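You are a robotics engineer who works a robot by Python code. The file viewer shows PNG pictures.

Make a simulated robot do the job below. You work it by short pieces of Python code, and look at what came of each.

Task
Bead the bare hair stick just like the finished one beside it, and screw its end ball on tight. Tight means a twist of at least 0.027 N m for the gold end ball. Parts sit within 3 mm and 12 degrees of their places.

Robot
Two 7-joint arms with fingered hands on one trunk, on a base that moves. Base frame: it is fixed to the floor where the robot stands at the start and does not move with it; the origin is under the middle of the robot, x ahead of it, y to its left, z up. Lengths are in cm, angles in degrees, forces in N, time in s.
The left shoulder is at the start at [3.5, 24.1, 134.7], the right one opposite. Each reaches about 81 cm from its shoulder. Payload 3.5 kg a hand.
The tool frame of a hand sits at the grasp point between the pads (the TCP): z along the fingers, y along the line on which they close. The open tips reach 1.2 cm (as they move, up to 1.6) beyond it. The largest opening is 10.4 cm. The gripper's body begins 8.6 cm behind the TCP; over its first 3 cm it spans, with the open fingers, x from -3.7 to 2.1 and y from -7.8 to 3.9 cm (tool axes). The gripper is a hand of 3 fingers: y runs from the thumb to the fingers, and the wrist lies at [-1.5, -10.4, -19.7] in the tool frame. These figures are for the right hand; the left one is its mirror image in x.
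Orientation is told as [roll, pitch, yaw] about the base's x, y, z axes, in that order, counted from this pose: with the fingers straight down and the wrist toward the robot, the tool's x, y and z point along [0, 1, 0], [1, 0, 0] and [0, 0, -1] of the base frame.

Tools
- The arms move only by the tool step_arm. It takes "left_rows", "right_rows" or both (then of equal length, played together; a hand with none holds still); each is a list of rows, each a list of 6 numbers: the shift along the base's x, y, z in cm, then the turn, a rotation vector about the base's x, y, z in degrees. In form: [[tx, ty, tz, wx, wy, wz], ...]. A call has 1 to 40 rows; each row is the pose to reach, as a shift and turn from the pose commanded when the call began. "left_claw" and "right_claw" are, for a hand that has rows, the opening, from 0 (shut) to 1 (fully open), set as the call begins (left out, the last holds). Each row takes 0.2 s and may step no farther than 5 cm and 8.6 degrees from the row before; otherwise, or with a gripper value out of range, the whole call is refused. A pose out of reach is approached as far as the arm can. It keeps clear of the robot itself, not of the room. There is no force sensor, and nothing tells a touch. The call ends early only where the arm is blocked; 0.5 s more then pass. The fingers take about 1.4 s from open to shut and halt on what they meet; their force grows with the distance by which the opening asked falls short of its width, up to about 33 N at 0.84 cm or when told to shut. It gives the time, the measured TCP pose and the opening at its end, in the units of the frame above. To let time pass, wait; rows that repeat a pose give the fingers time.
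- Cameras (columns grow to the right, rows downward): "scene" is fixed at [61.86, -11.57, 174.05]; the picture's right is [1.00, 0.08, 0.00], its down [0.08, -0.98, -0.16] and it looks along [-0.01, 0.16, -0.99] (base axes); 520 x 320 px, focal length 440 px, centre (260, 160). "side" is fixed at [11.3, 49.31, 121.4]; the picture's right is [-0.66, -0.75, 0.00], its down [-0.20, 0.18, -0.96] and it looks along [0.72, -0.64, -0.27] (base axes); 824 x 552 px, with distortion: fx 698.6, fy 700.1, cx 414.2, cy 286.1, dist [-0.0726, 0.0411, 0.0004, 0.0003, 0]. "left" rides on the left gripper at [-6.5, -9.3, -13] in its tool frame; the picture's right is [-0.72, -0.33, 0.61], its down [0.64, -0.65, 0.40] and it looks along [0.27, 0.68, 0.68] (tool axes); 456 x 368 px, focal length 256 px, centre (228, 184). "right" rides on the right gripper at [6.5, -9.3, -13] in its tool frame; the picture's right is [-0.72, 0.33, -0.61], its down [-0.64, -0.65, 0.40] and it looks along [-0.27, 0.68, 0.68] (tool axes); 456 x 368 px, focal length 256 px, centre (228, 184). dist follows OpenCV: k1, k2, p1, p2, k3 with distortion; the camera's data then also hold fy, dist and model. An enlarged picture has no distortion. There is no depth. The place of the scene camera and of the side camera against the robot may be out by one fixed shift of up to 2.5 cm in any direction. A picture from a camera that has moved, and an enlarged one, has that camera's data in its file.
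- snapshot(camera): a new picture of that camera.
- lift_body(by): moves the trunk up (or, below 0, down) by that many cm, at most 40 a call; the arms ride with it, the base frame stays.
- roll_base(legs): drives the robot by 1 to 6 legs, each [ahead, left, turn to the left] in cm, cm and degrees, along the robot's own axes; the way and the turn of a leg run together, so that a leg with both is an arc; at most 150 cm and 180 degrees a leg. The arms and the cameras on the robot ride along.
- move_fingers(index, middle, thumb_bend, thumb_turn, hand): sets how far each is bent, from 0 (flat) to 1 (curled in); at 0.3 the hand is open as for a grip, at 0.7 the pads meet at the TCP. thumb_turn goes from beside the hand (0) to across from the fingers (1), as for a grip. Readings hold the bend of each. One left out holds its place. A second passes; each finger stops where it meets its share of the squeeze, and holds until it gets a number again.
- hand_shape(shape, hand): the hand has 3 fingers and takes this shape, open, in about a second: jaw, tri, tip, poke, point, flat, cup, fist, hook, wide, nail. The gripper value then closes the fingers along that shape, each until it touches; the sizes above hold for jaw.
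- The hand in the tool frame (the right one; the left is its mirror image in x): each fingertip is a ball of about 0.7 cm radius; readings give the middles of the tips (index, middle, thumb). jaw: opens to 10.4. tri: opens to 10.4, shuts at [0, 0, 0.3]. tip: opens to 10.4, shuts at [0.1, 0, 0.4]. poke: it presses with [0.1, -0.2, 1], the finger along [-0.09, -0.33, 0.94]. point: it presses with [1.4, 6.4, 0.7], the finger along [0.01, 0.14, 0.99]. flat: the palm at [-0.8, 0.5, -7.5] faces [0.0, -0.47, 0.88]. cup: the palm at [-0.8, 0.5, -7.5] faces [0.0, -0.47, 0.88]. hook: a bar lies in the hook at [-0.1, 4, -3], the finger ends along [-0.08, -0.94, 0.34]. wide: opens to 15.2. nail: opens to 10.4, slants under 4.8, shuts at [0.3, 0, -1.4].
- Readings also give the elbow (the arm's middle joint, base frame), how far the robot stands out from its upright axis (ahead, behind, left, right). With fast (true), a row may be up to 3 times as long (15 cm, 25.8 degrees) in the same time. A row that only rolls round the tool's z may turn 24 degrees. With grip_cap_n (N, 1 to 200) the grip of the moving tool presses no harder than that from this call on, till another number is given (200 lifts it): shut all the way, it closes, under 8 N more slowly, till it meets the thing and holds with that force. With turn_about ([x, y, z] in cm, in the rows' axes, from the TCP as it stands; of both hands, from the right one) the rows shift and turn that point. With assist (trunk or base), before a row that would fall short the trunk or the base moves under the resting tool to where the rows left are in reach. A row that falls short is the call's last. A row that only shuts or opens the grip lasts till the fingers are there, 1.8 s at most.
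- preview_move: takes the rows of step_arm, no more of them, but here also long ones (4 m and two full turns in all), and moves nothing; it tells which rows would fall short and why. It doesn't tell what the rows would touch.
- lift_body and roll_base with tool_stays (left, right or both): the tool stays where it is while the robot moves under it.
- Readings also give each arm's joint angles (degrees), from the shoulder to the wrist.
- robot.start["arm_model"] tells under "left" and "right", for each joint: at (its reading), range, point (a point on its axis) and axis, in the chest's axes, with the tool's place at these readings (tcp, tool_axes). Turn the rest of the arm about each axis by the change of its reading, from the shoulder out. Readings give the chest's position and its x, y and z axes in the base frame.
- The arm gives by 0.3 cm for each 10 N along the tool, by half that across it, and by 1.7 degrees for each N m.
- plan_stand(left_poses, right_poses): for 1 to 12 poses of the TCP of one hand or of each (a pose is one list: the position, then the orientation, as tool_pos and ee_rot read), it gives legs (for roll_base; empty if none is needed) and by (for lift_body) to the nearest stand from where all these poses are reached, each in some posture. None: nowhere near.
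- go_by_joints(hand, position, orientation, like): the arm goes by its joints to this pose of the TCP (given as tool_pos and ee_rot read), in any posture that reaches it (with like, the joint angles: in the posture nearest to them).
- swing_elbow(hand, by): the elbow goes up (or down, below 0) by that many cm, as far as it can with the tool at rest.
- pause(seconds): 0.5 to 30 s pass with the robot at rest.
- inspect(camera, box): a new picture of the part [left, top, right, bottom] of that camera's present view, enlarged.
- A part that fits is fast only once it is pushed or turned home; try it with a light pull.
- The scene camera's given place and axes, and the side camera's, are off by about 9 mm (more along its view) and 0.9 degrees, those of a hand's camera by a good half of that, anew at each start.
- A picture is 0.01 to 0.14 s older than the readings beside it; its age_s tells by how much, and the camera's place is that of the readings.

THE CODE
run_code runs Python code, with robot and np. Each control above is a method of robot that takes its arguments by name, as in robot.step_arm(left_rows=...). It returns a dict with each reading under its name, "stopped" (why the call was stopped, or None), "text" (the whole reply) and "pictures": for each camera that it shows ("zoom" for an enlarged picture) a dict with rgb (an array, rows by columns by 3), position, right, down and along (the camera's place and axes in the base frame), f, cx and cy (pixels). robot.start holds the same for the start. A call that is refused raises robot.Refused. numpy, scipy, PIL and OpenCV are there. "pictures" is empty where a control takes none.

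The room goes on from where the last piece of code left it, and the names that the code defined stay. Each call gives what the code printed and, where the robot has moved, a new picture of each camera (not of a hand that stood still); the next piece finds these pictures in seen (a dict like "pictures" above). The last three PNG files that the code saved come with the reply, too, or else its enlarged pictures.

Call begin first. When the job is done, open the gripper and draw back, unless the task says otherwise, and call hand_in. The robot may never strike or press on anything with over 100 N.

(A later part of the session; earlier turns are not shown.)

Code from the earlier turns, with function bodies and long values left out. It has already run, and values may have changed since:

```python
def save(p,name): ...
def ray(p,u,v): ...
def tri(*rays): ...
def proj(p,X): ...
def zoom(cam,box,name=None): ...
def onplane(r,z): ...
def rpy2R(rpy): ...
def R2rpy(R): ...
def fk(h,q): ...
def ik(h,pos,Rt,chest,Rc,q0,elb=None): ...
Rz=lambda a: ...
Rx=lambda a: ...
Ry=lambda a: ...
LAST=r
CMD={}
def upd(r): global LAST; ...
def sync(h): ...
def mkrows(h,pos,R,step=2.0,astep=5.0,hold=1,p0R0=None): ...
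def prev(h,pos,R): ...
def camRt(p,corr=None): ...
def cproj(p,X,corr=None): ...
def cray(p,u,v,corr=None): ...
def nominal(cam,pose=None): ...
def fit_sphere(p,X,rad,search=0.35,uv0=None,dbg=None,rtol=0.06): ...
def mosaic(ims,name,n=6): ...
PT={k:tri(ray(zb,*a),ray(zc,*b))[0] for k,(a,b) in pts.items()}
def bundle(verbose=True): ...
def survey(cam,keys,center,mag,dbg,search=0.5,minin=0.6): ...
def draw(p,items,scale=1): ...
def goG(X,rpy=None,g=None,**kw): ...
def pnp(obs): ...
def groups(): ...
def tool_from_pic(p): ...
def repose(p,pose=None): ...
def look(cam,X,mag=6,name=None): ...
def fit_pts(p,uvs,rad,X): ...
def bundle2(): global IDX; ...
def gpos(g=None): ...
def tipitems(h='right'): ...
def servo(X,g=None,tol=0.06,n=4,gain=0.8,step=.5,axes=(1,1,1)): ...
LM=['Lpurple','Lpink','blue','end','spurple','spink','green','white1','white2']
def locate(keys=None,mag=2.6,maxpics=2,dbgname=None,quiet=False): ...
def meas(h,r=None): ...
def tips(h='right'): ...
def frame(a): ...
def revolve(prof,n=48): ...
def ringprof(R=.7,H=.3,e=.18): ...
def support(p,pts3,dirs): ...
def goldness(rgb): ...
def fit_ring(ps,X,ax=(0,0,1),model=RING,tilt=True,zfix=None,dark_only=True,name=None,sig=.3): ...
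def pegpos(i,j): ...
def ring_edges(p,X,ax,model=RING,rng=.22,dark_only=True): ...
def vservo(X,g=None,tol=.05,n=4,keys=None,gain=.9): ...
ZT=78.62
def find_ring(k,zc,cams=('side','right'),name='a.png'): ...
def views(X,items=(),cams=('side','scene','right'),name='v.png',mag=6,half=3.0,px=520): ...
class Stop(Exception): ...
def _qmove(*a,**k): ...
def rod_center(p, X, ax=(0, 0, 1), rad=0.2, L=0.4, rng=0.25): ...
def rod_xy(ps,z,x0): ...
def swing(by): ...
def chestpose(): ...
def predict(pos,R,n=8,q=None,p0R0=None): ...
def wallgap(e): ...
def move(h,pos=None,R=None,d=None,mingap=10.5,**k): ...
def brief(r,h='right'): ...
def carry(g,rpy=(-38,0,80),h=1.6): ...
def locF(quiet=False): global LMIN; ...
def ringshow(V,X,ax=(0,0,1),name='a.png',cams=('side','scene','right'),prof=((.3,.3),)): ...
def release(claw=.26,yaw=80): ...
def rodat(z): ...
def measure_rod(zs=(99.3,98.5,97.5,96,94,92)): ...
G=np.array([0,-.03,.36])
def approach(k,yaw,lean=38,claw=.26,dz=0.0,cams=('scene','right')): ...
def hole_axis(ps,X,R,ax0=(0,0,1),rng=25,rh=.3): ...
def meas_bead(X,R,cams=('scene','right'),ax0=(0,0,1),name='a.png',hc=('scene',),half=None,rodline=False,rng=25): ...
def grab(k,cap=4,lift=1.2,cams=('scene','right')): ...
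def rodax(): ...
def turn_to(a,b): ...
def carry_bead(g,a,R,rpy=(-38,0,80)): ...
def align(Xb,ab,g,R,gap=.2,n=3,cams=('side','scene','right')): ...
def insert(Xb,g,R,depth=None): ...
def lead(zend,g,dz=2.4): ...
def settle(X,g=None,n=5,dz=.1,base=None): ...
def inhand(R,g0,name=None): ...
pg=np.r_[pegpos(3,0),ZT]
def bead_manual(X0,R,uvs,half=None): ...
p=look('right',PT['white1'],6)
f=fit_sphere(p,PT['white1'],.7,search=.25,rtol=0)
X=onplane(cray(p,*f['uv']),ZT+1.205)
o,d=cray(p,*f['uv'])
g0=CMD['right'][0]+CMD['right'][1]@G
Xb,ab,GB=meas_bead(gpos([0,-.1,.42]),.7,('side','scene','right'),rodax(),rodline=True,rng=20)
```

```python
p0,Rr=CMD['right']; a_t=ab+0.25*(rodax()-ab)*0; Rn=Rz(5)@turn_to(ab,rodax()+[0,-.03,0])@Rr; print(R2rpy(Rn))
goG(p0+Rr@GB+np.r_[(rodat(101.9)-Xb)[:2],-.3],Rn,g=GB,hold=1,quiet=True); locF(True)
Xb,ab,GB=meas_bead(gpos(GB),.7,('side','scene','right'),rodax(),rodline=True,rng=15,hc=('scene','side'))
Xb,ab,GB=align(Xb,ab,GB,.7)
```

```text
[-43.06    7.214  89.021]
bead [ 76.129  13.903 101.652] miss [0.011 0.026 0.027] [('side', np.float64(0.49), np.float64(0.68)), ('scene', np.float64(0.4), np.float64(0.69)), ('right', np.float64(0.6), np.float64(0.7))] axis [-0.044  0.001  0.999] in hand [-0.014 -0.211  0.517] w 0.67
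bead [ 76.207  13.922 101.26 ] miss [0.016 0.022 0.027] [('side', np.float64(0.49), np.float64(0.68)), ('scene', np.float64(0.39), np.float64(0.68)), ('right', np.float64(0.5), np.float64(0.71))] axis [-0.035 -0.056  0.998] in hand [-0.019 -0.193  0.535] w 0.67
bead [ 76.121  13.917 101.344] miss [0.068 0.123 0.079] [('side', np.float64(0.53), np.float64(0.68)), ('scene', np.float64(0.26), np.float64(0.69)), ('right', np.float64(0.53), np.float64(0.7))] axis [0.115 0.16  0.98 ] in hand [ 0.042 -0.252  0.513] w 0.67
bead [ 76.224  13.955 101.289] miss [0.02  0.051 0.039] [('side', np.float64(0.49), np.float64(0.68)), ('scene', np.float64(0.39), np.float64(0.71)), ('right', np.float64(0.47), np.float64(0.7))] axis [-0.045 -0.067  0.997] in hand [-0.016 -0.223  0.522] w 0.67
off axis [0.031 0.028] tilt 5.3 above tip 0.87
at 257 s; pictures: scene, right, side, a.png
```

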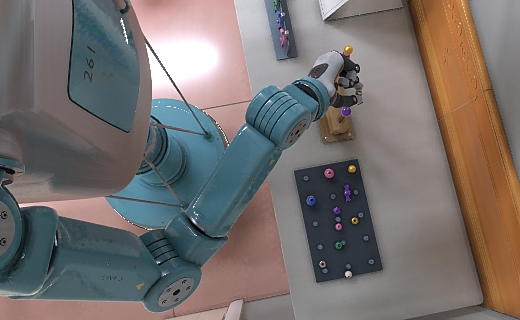

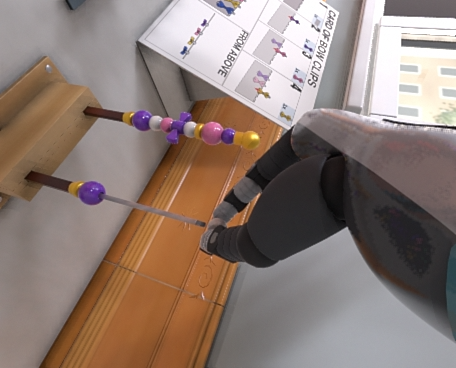

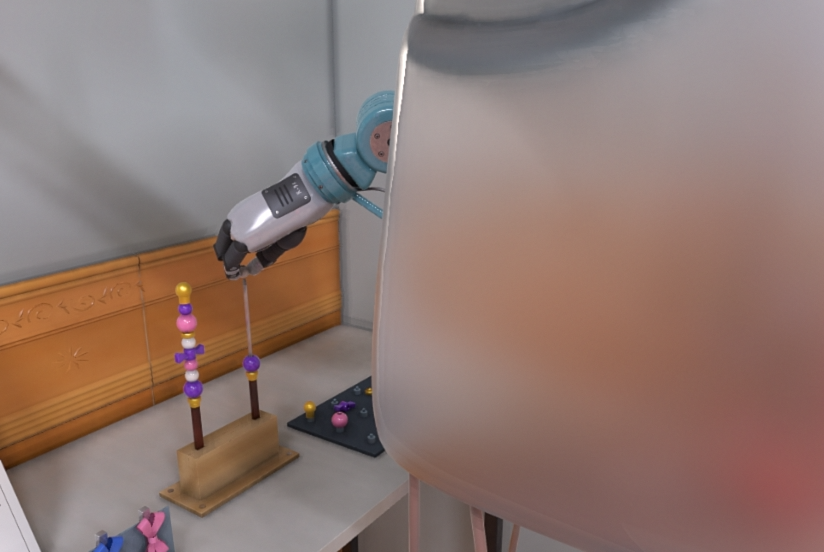

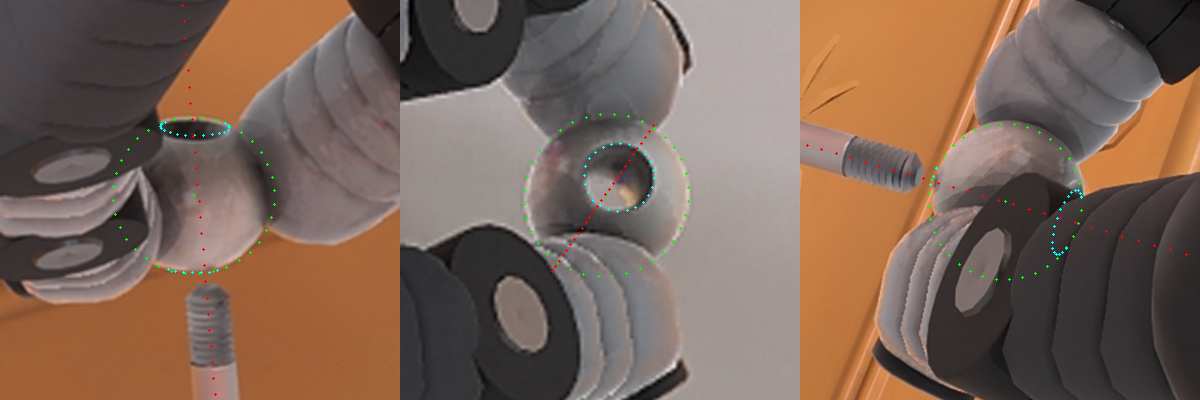

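```python
p0,Rr=CMD['right']; Rn=Rz(-3)@turn_to(np.array([-.03,-.045,1])/np.linalg.norm([-.03,-.045,1]),rodax())@Rr; print(R2rpy(Rr),R2rpy(Rn))
goG(p0+Rr@GB+np.r_[(rodat(101.3)-Xb)[:2],0],Rn,g=GB,hold=1,quiet=True); locF(True)
Xb,ab,GB=meas_bead(gpos(GB),.7,('side','right'),rodax(),rodline=True,hc=(),name=None)
e=(rodat(Xb[2])-Xb); print(e)
if np.linalg.norm(e)>.07:
    _qmove(e*.8,hold=1); locF(True); Xb,ab,GB=meas_bead(gpos(GB),.7,('side','right'),rodax(),rodline=True,hc=(),name=None); print(rodat(Xb[2])-Xb)
if np.linalg.norm(rodat(Xb[2])-Xb)<.09:
    Xb,ab,_=insert(Xb,GB,.7)
```

```text
[-47.436   2.654  88.622] [-45.689   6.04   85.736]
bead [ 76.166  13.922 101.356] miss [0.006 0.006] [('side', np.float64(0.38), np.float64(0.7)), ('right', np.float64(0.61), np.float64(0.71))] axis [0.002 0.013 1.   ] in hand [-0.047 -0.151  0.555] w 0.67
[0.027 0.006 0.   ]
z 99.33 [0.01 0.09] w 0.67
bead [76.186 13.985 99.329] miss [0.012 0.005 0.014] [('side', np.float64(0.61), np.float64(0.69)), ('scene', np.float64(0.54), np.float64(0.68)), ('right', np.float64(0.58), np.float64(0.71))] axis [0.002 0.013 1.   ] in hand [-0.032 -0.159  0.547] w 0.67
at 259 s; pictures: scene, right, side, a.png
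```

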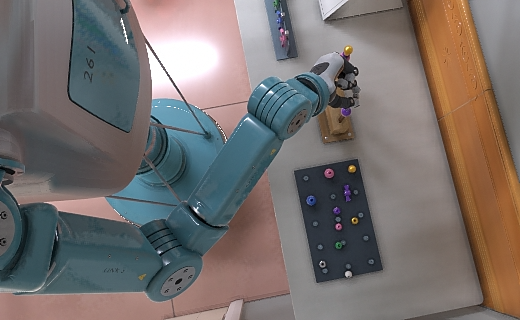

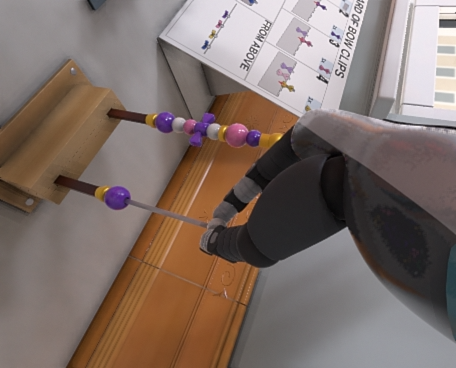

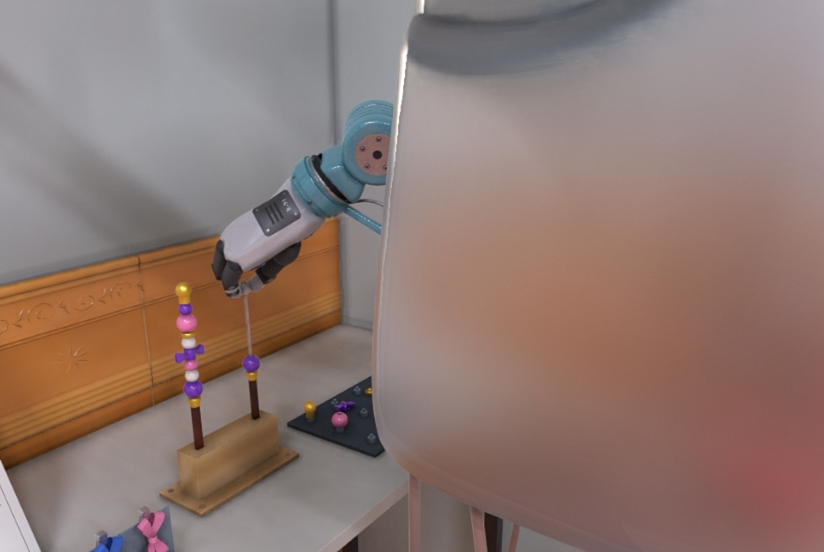

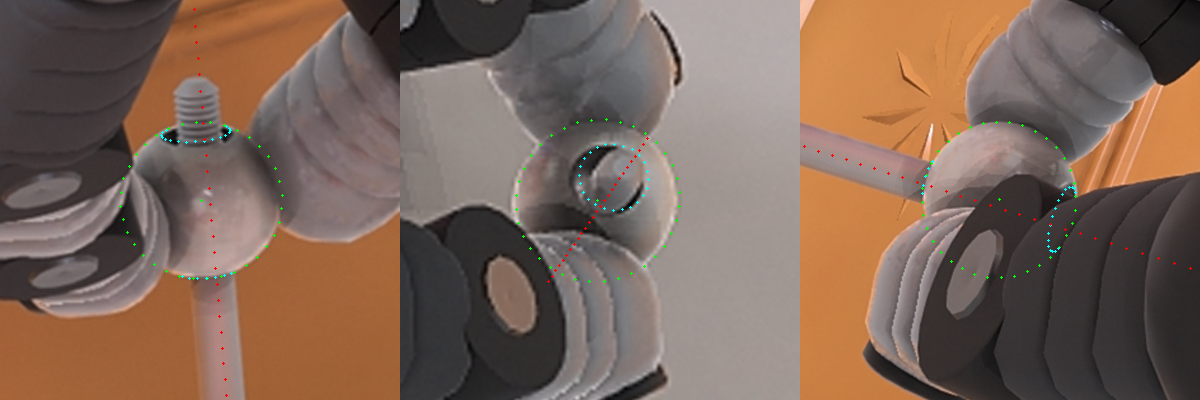

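```python
lead(92.35,GB)
r=release(claw=.25,yaw=86)
p=look('side',[75.5,17,92],5,'a.png')
r=goG((76,-3,92),(-38,0,40),claw=.22,hold=0)
measure_rod(zs=(99.3,98.5,97.5,96.5,95.5))
V=approach('spink',8,claw=.22,dz=.42); brief(LAST)
```

```text
z 96.91 [0.12 0.16]; z 94.60 [0.07 0.05]; z 92.30 [-0.09 -0.11]; err [ 0.07 -0.06  0.23] 0.2 t 268.6 right [73.07, 2.94, 97.09] [-45.6, 5.9, 85.8] w 2.33 q [13, 34, -38, 117, 18, -52, -45] gap 13
err [-0.   -0.07 -0.03] 0.2 t 271.1 right [75.88, -2.88, 92.25] [-38.1, 0.1, 40.1] w 2.08 q [6, 12, -25, 105, -18, -62, -13] gap 24
rod tip [ 76.251  13.857 100.42 ] slope [0.005 0.01 ] res [0.01 0.   0.   0.01 0.   0.   0.  ]
vservo 1 rest [-0.028 -0.015  0.127] est-cmd [-0.06  0.08  0.07]
vservo 3 rest [-0.079 -0.042 -0.046] est-cmd [-0.06  0.03  0.04]
t 277.4 right [77.52, -8.41, 79.83] [-38.0, 0.1, 8.0] w 2.08 q [19, 8, -35, 64, -37, -62, 36] gap 25
at 277 s; pictures: scene, right, side, a.png, b.png
```

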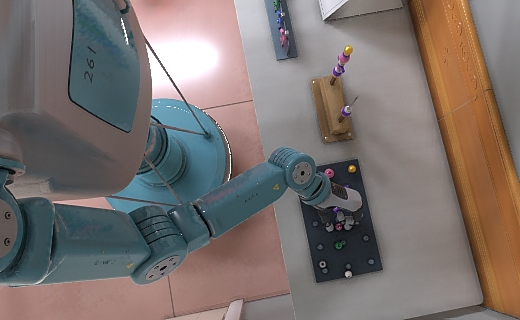

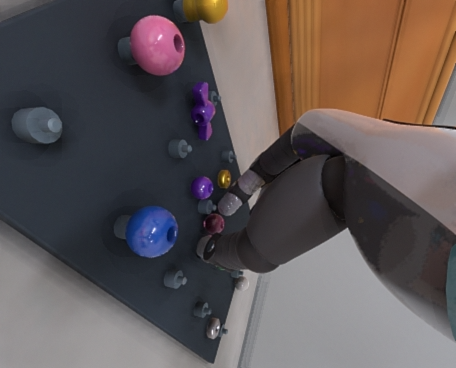

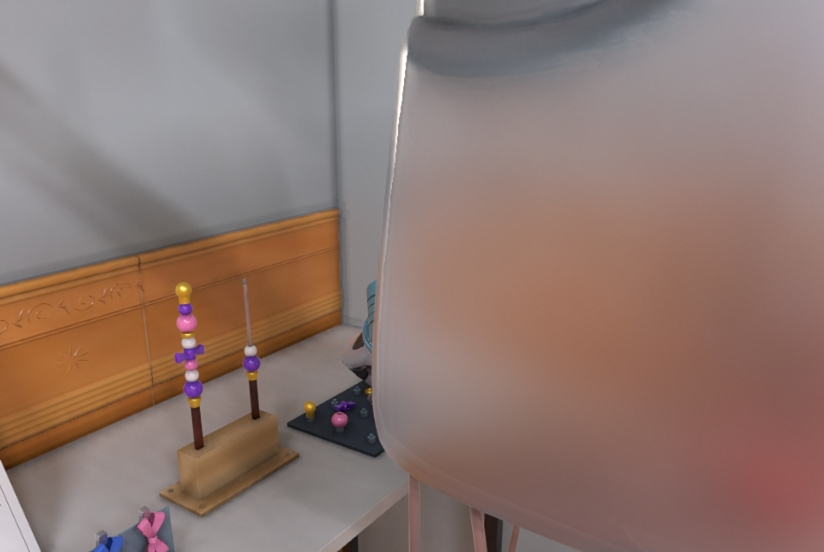

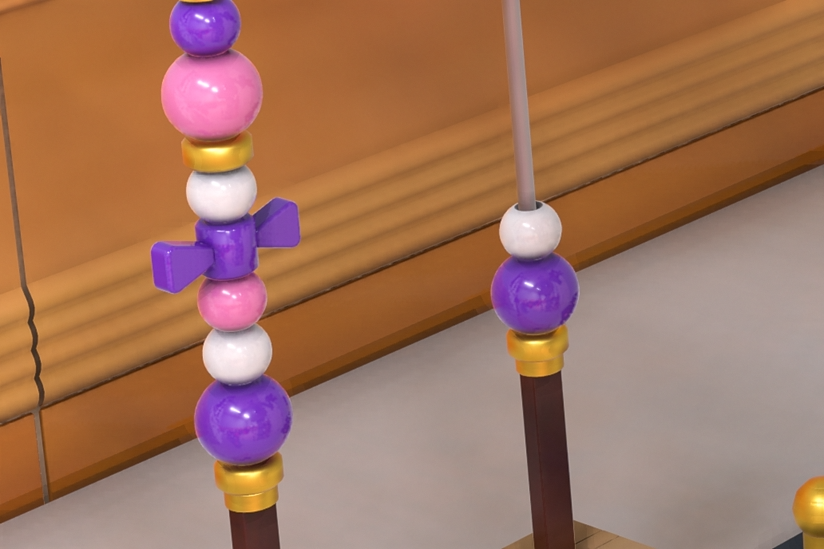

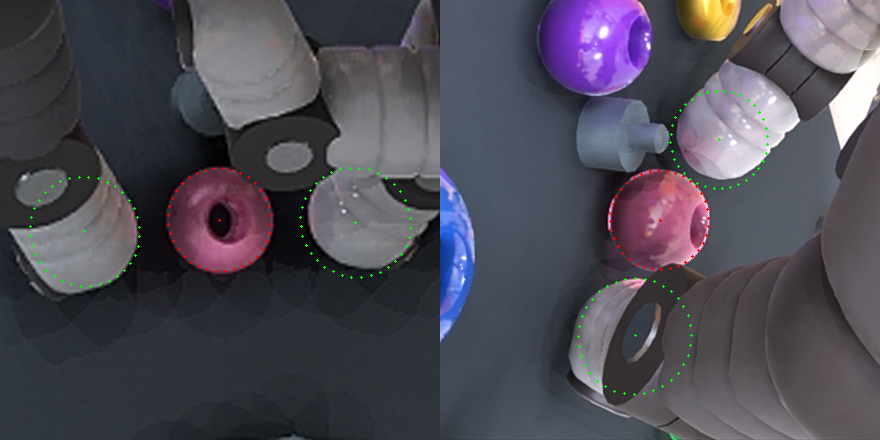

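```python
def low_grab(k,cams=('scene','right')):
    X=PT[k]; e=X-gpos(); _qmove(np.r_[e[:2]*.7,ZT+.91-gpos()[2]]); locate(quiet=True); print('G-X',(gpos()-X).round(2),'over tray %.2f'%(gpos()[2]-ZT))
    r=move('right',d=(0,0,0),claw=0,cap=4,hold=2,quiet=True)
    if k in LM: LM.remove(k)
    r=move('right',d=(0,0,1.8),step=.6,hold=1,quiet=True); locate(quiet=True)
    return meas_bead(gpos([.27,-.1,.72]),.7,cams)
Xb,ab,GB=low_grab('spink')
```

```text
G-X [-0.07 -0.02  0.39] over tray 0.99
bead [77.279 -8.552 81.063] miss [0.004 0.004] [('scene', np.float64(0.61), np.float64(0.7)), ('right', np.float64(0.6), np.float64(0.7))] axis [-0.25   0.008  0.968] in hand [ 0.247 -0.176  0.643] w 0.71
at 281 s; pictures: scene, right, side, a.png
```

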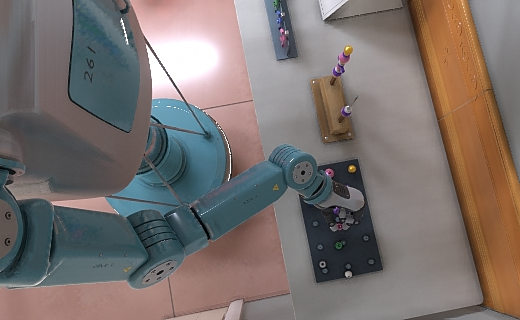

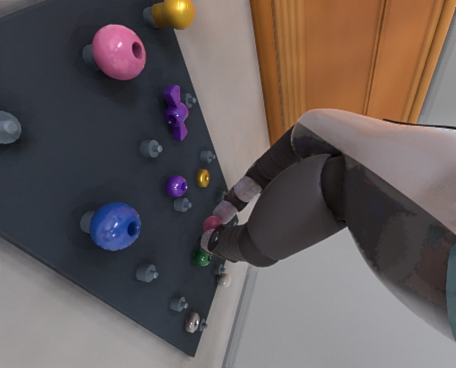

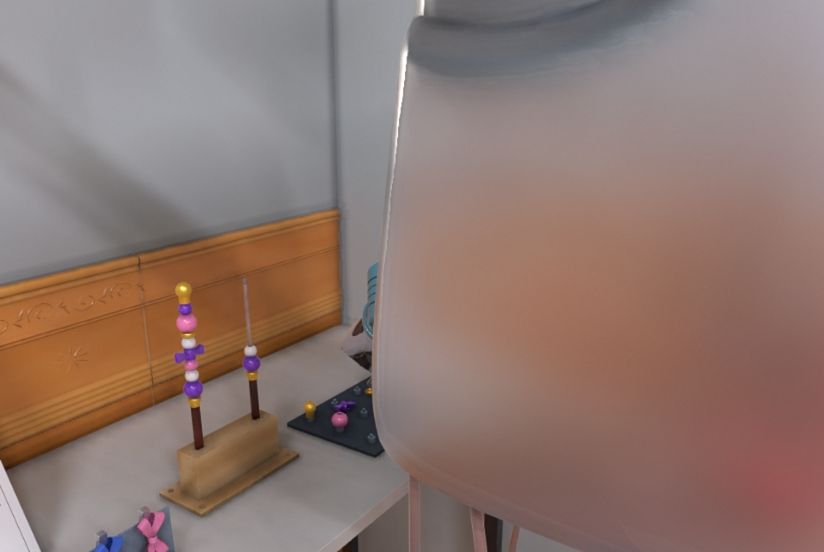

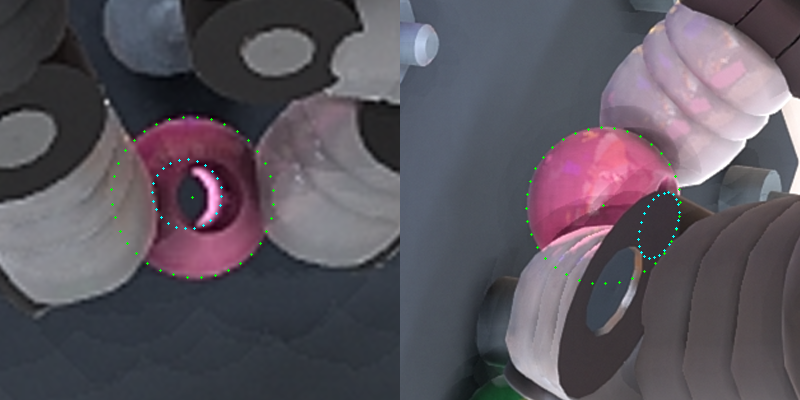

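```python
def to_peg(k,pg,g,rpy=None,cams=('scene','right')):
    goG(pg+[0,0,2.3],rpy,g=g,step=1.3,hold=1,quiet=True); locate(quiet=True)
    Xb,ab,g=meas_bead(gpos(g),.7,cams,hc=(),name=None)
    vservo(pg+[0,0,1.9],g,n=3,tol=.06,gain=.75)
    V=views(gpos(g)-[0,0,.5],[(gpos(g),.7,(0,255,0)),(pg+[0,0,1.08],.17)],cams=cams,half=1.8,px=380,name='a.png')
    return g
def on_peg(k,pg,g,claw=.23):
    _qmove(np.r_[((pg-gpos(g))*.5)[:2],ZT+1.22-gpos(g)[2]],step=.25,hold=1); locate(quiet=True); print(gpos(g)-pg)
    r=move('right',d=(0,0,0),claw=claw,hold=2,quiet=True); locate(quiet=True)
    X,a,_=meas_bead(pg+[0,0,1.21],.7,hc=(),name='b.png'); print(X-pg); PT[k]=X
pg=np.r_[72.48,-8.18,ZT]
GB=to_peg('spink',pg,GB)
if np.linalg.norm((gpos(GB)-pg)[:2])<.08: on_peg('spink',pg,GB)
```

```text
err [-0.08  0.19  0.27] 0.1 t 282.0 right [72.55, -7.77, 81.85] [-38.0, 0.1, 8.1] w 0.71 q [10, 11, -35, 80, -38, -70, 33] gap 25
bead [72.495 -8.165 81.068] miss [0.002 0.002] [('scene', np.float64(0.6), np.float64(0.7)), ('right', np.float64(0.58), np.float64(0.69))] axis [0. 0. 1.] in hand [ 0.243 -0.159  0.657] w 0.71
vservo 2 rest [0.034 0.023 0.025] est-cmd [0.06 0.06 0.14]
[-0.02   0.018  1.201]
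bead [72.441 -8.159 79.817] miss [0. 0.] [('scene', np.float64(1.0), np.float64(0.7)), ('right', np.float64(0.83), np.float64(0.7))] axis [0. 0. 1.] in hand [ 0.26  -0.168  0.642] w 2.36
[-0.039  0.021  1.197]
at 286 s; pictures: scene, right, side, a.png, b.png
```

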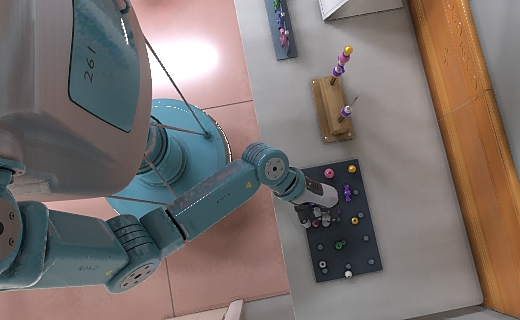

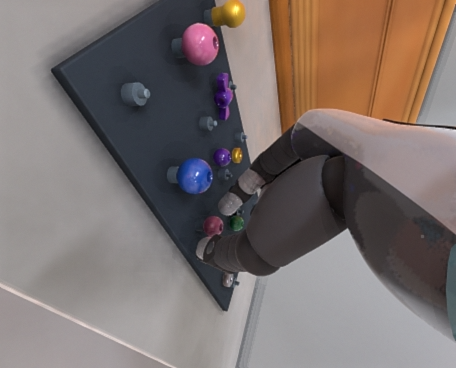

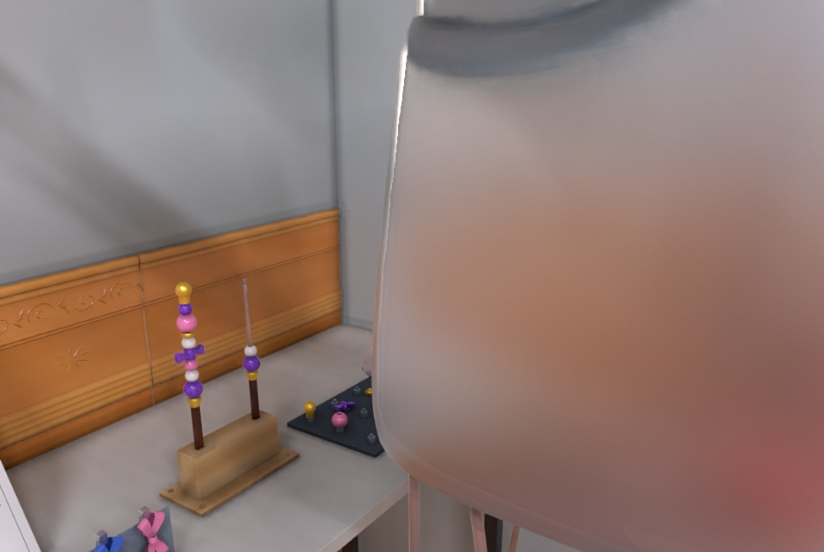

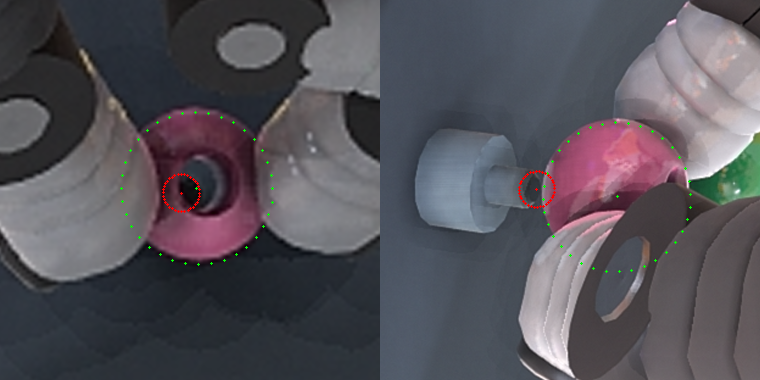

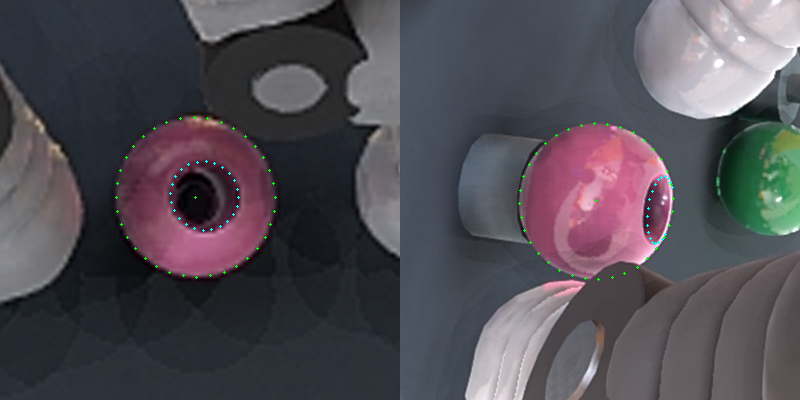

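```python
G=np.array([0,-.15,.38])
goG(PT['spink']+[0,0,.1],(-41,0,8),hold=1,quiet=True); vservo(PT['spink']+[0,0,-.03],n=3,gain=.75)
r=move('right',d=(0,0,0),claw=0,cap=4,hold=2,quiet=True)
r=move('right',d=(0,0,1.2),step=.4,hold=1,quiet=True); locate(quiet=True)
Xb,ab,GB=meas_bead(gpos([0,-.17,.48]),.7,name='b.png',rng=10,hc=('scene','right'))
carry(GB,(-41,0,84),h=1.5); locF(True)
Xb,ab,GB=meas_bead(gpos(GB),.7,('side','scene','right'),rodax(),rodline=True,rng=12,hc=('scene','side'))
```

```text
vservo 3 rest [ 0.034 -0.038 -0.061] est-cmd [0.01 0.   0.1 ]
bead [72.408 -8.199 81.177] miss [0.003 0.003] [('scene', np.float64(0.6), np.float64(0.7)), ('right', np.float64(0.5), np.float64(0.71))] axis [ 0.031 -0.045  0.998] in hand [-0.089 -0.181  0.219] w 0.77
Traceback (most recent call last):
  File "code73", line 7, in <module>
    carry(GB,(-41,0,84),h=1.5); locF(True)
    ~~~~~^^^^^^^^^^^^^^^^^^^^^
  File "code47", line 5, in carry
    goG((75.5,3,104),rpy,g=g,step=3.5,astep=6,hold=0,quiet=True)
    ~~~^^^^^^^^^^^^^^^^^^^^^^^^^^^^^^^^^^^^^^^^^^^^^^^^^^^^^^^^^
  File "code18", line 5, in goG
    r=move('right',np.array(X,float)-R@(G if g is None else np.array(g)),R,**kw)
  File "code45", line 8, in move
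    if g<mingap or er>.3: raise Stop('predicted gap %.1f err %.2f q %s'%(g,er,o[-1][0].round(0)))
                          ^^^^^^^^^^^^^^^^^^^^^^^^^^^^^^^^^^^^^^^^^^^^^^^^^^^^^^^^^^^^^^^^^^^^^^^
Stop: predicted gap 8.4 err 0.00 q [ 32.  44. -48. 121.  31. -53. -29.]
at 293 s; pictures: scene, right, side, b.png
```

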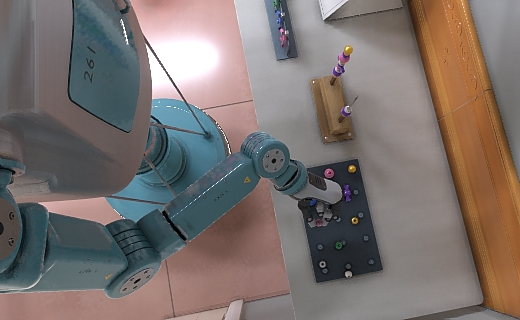

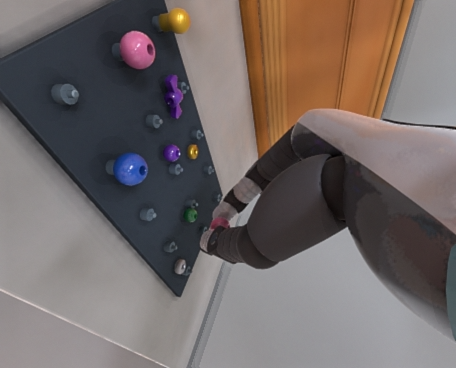

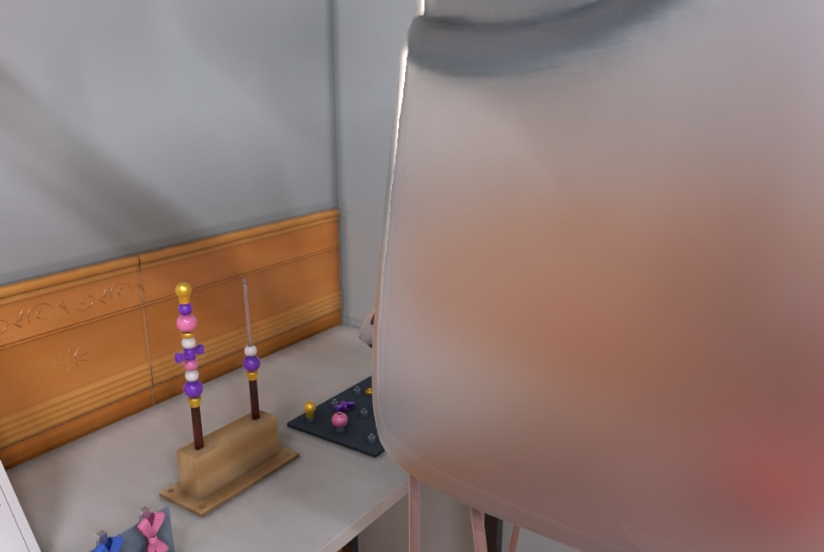

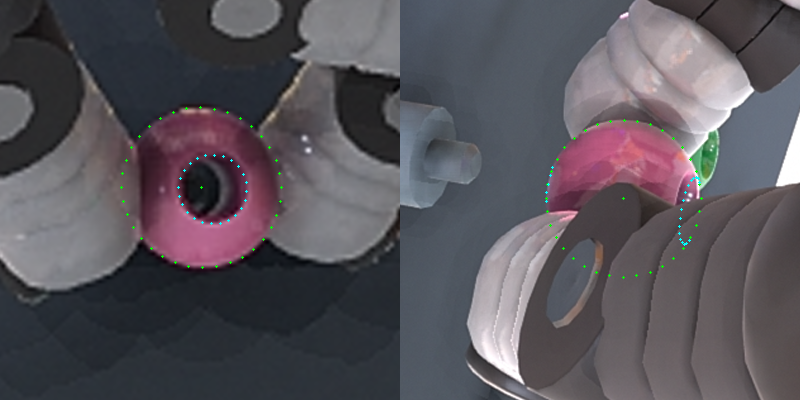

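```python
def goG2(*a,**k):
    for i in range(3):
        try: return goG(*a,**k)
        except Stop as e:
            if 'predicted' not in str(e) or i==2: raise
            print(e); swing(-2.5)
def carry(g,rpy=(-38,0,80),h=1.6,up=4):
    p=CMD['right'][0]+CMD['right'][1]@np.array(g); Rt=rpy2R(rpy) if np.ndim(rpy)==1 else rpy
    if up: goG2(p+[0,0,up],g=g,step=1.5,hold=0,quiet=True)
    y0=R2rpy(CMD['right'][1])[2]; y1=R2rpy(Rt)[2]
    goG2((75.5,2,104.5),Rz(min(y1,max(y0,58))-y1)@Rt,g=g,step=3.5,astep=6,hold=0,quiet=True)
    goG2(PT['tip']+[0,0,4],Rt,g=g,step=2.5,hold=0,quiet=True)
    return goG(PT['tip']+[0,0,h],g=g,step=1,hold=1)
carry(GB,(-41,0,84),h=1.5,up=0); locF(True)
Xb,ab,GB=meas_bead(gpos(GB),.7,('side','scene','right'),rodax(),rodline=True,rng=12,hc=('scene','side'))
```

```text
err [-0.01  0.1   0.21] 0.2 t 297.7 right [76.05, 14.16, 102.24] [-41.1, 0.0, 84.2] w 0.77 q [32, 20, -49, 108, 18, -60, -32] gap 19
bead [ 76.268  13.859 102.012] miss [0.018 0.007 0.021] [('side', np.float64(0.39), np.float64(0.68)), ('scene', np.float64(0.46), np.float64(0.7)), ('right', np.float64(0.42), np.float64(0.7))] axis [ 0.055 -0.047  0.997] in hand [-0.074 -0.204  0.199] w 0.77
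at 298 s; pictures: scene, right, side, a.png
```

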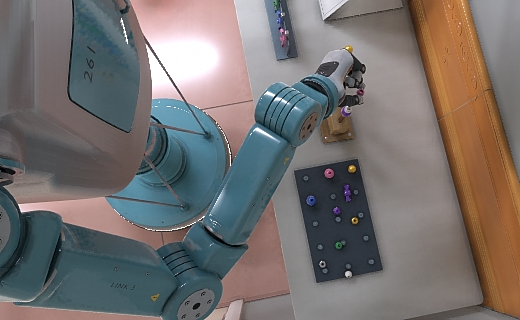

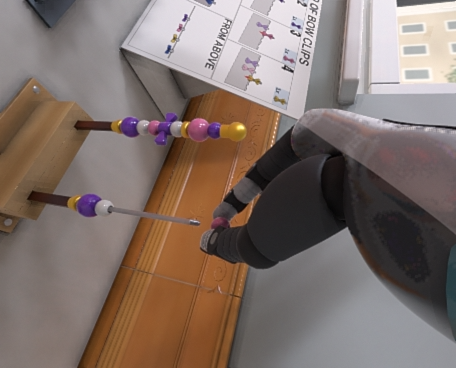

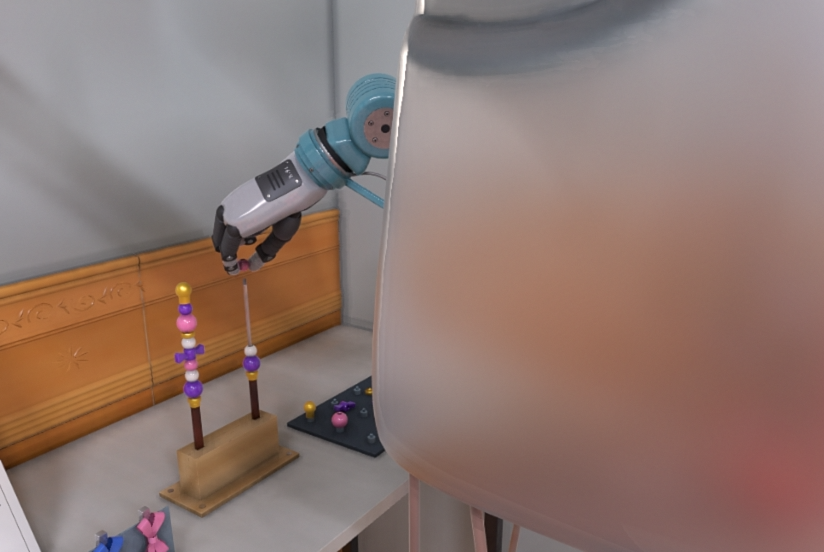

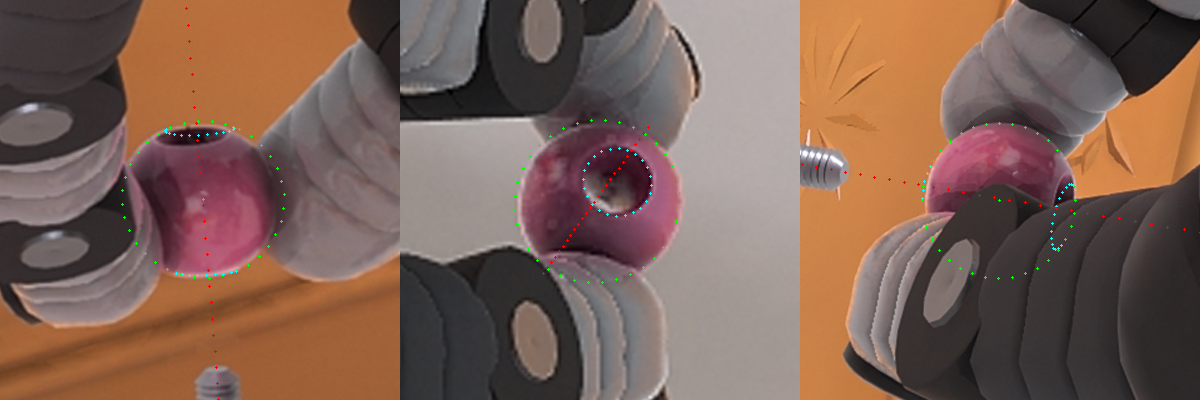

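```python
def final_align(Xb,g,R,gap=.22,n=3):
    for i in range(n):
        e=rodat(PT['tip'][2]+np.sqrt(R*R-.09)+gap)-Xb
        if np.linalg.norm(e[:2])<.06 and abs(e[2])<.15: break
        _qmove(e*[.8,.8,1],hold=1); locF(True); Xb,ab,g=meas_bead(gpos(g),R,('side','scene','right'),rodax(),rodline=True,hc=(),name='b.png')
    print('off',(Xb-rodat(Xb[2]))[:2].round(3)); return Xb,g
Xb,GB=final_align(Xb,GB,.7)
if np.linalg.norm(rodat(Xb[2])-Xb)<.08: Xb,ab,_=insert(Xb,GB,.7)
```

```text
bead [ 76.276  13.872 101.254] miss [0.025 0.032 0.009] [('side', np.float64(0.36), np.float64(0.69)), ('scene', np.float64(0.53), np.float64(0.69)), ('right', np.float64(0.49), np.float64(0.68))] axis [0.005 0.01  1.   ] in hand [-0.081 -0.149  0.232] w 0.77
off [0.021 0.007]
z 99.30 [0.02 0.  ] w 0.77
bead [76.237 13.804 99.313] miss [0.019 0.012 0.024] [('side', np.float64(0.39), np.float64(0.68)), ('scene', np.float64(0.68), np.float64(0.69)), ('right', np.float64(0.49), np.float64(0.7))] axis [0.005 0.01  1.   ] in hand [-0.07  -0.195  0.204] w 0.77
at 300 s; pictures: scene, right, side, b.png, a.png
```

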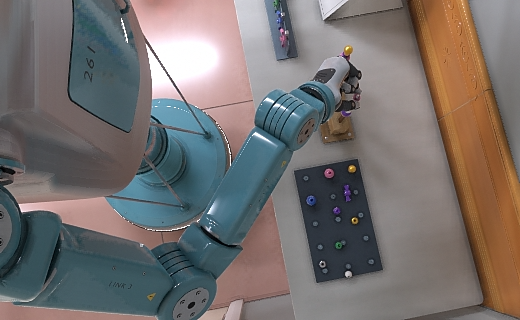

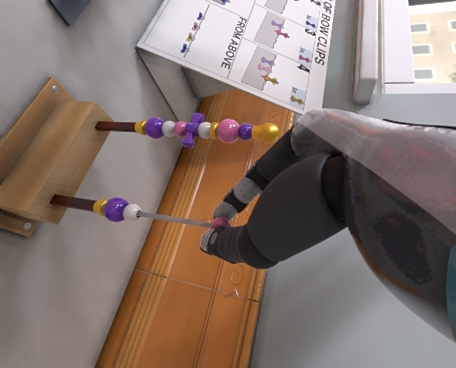

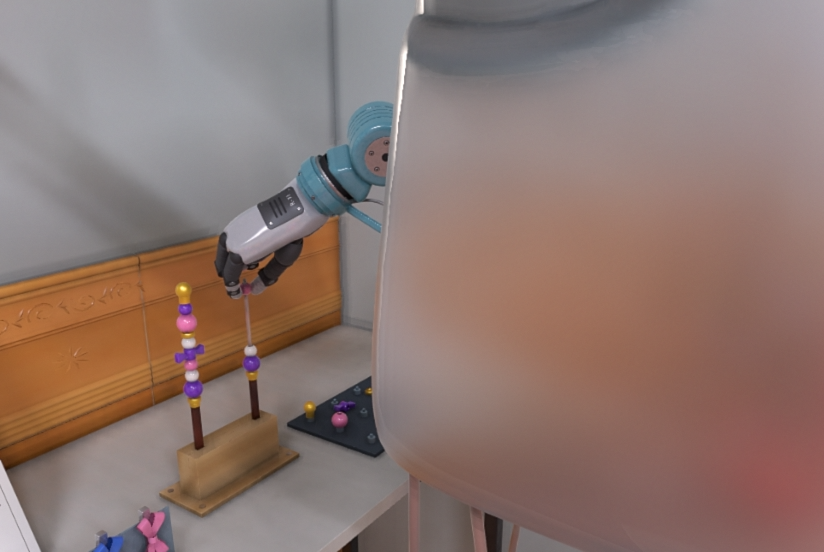

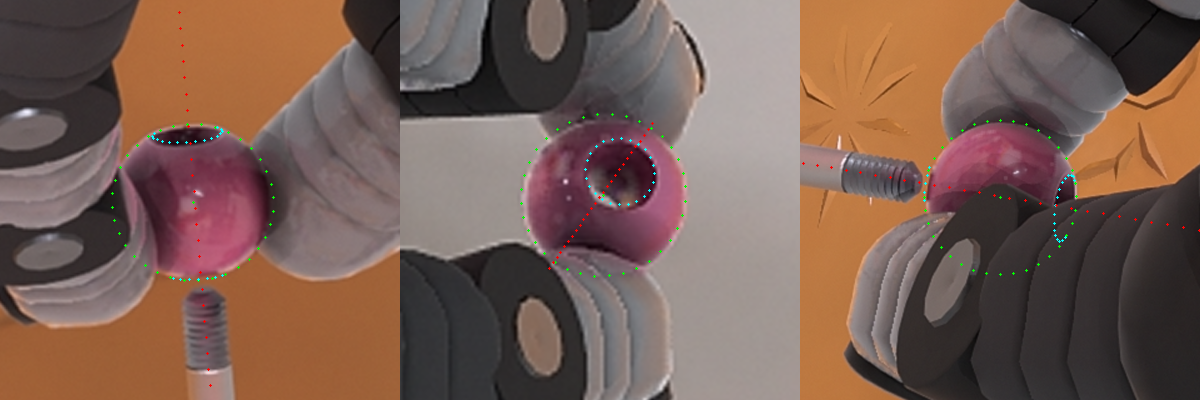

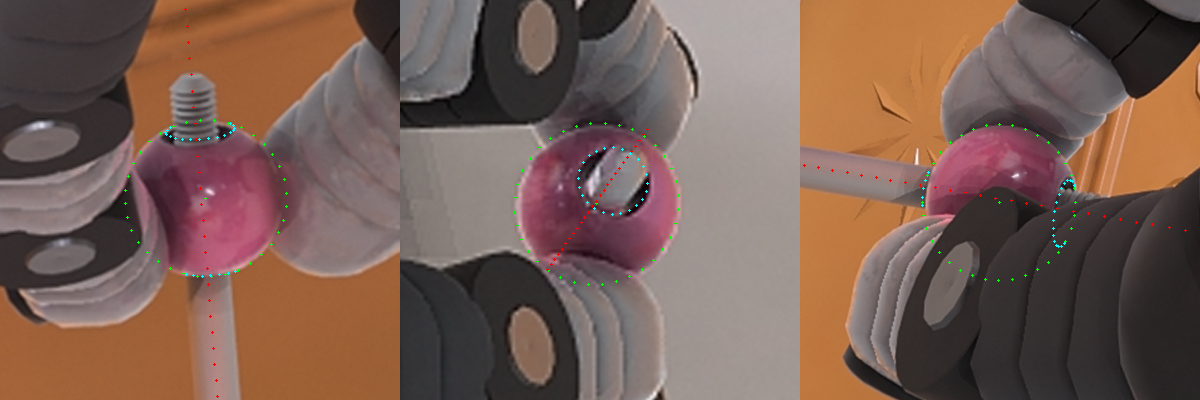

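```python
def release(claw=.26,yaw=80):
    move('right',d=(0,0,0),claw=claw,hold=2,quiet=True)
    u=np.array([-np.sin(np.radians(yaw)),np.cos(np.radians(yaw)),0])
    move('right',d=u*2.0+[0,0,.8],step=.8,hold=0,quiet=True)
    move('right',d=u*2.0+[0,-1,2.0],step=1.5,hold=0,quiet=True)
    p=CMD['right'][0]
    return goG2((72,5,max(p[2],96)),step=2.5)
lead(93.6,GB)
r=release(claw=.25,yaw=84)
locF(); 
VF=views([74.15,21.8,94.39],[],half=2.2,px=480,name='b.png')
r=goG2((76,-3,90),(-38,0,60),claw=.4,hold=1); locate()
measure_rod(zs=(99.3,98.5,97.5,96.5,95.5))
VB=views(PT['bow'],[],half=2.2,px=480,name='c.png')
```

```text
z 96.97 [-0.06 -0.06]; z 94.66 [-0.03  0.01]; z 93.57 [-0.06 -0.02]; err [0.05 0.06 0.17] 0.2 t 308.7 right [71.82, 5.24, 96.8] [-41.1, 0.0, 84.2] w 2.54 q [18, 37, -46, 117, 18, -48, -31] gap 12
locate ['Fpink', 'Fw1'] d [-0.06 -0.04 -0.05 -0.02  0.01  0.02] rms 0.001 est-cmd [-0.01  0.03  0.12]
err [-0.06  0.05  0.13] 0.4 t 310.4 right [75.81, -2.7, 90.43] [-37.6, 0.0, 60.2] w 4.11 q [10, 31, -36, 104, 3, -47, -17] gap 15
locate ['Lpink', 'blue', 'end', 'spurple', 'green'] d [ 0.    0.02  0.03  0.09 -0.14  0.07] rms 0.006 est-cmd [-0.06  0.07  0.16]
rod tip [ 76.208  13.825 100.42 ] slope [0.003 0.009] res [0.01 0.   0.   0.01 0.   0.   0.  ]
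at 310 s; pictures: scene, right, side, b.png, c.png
```

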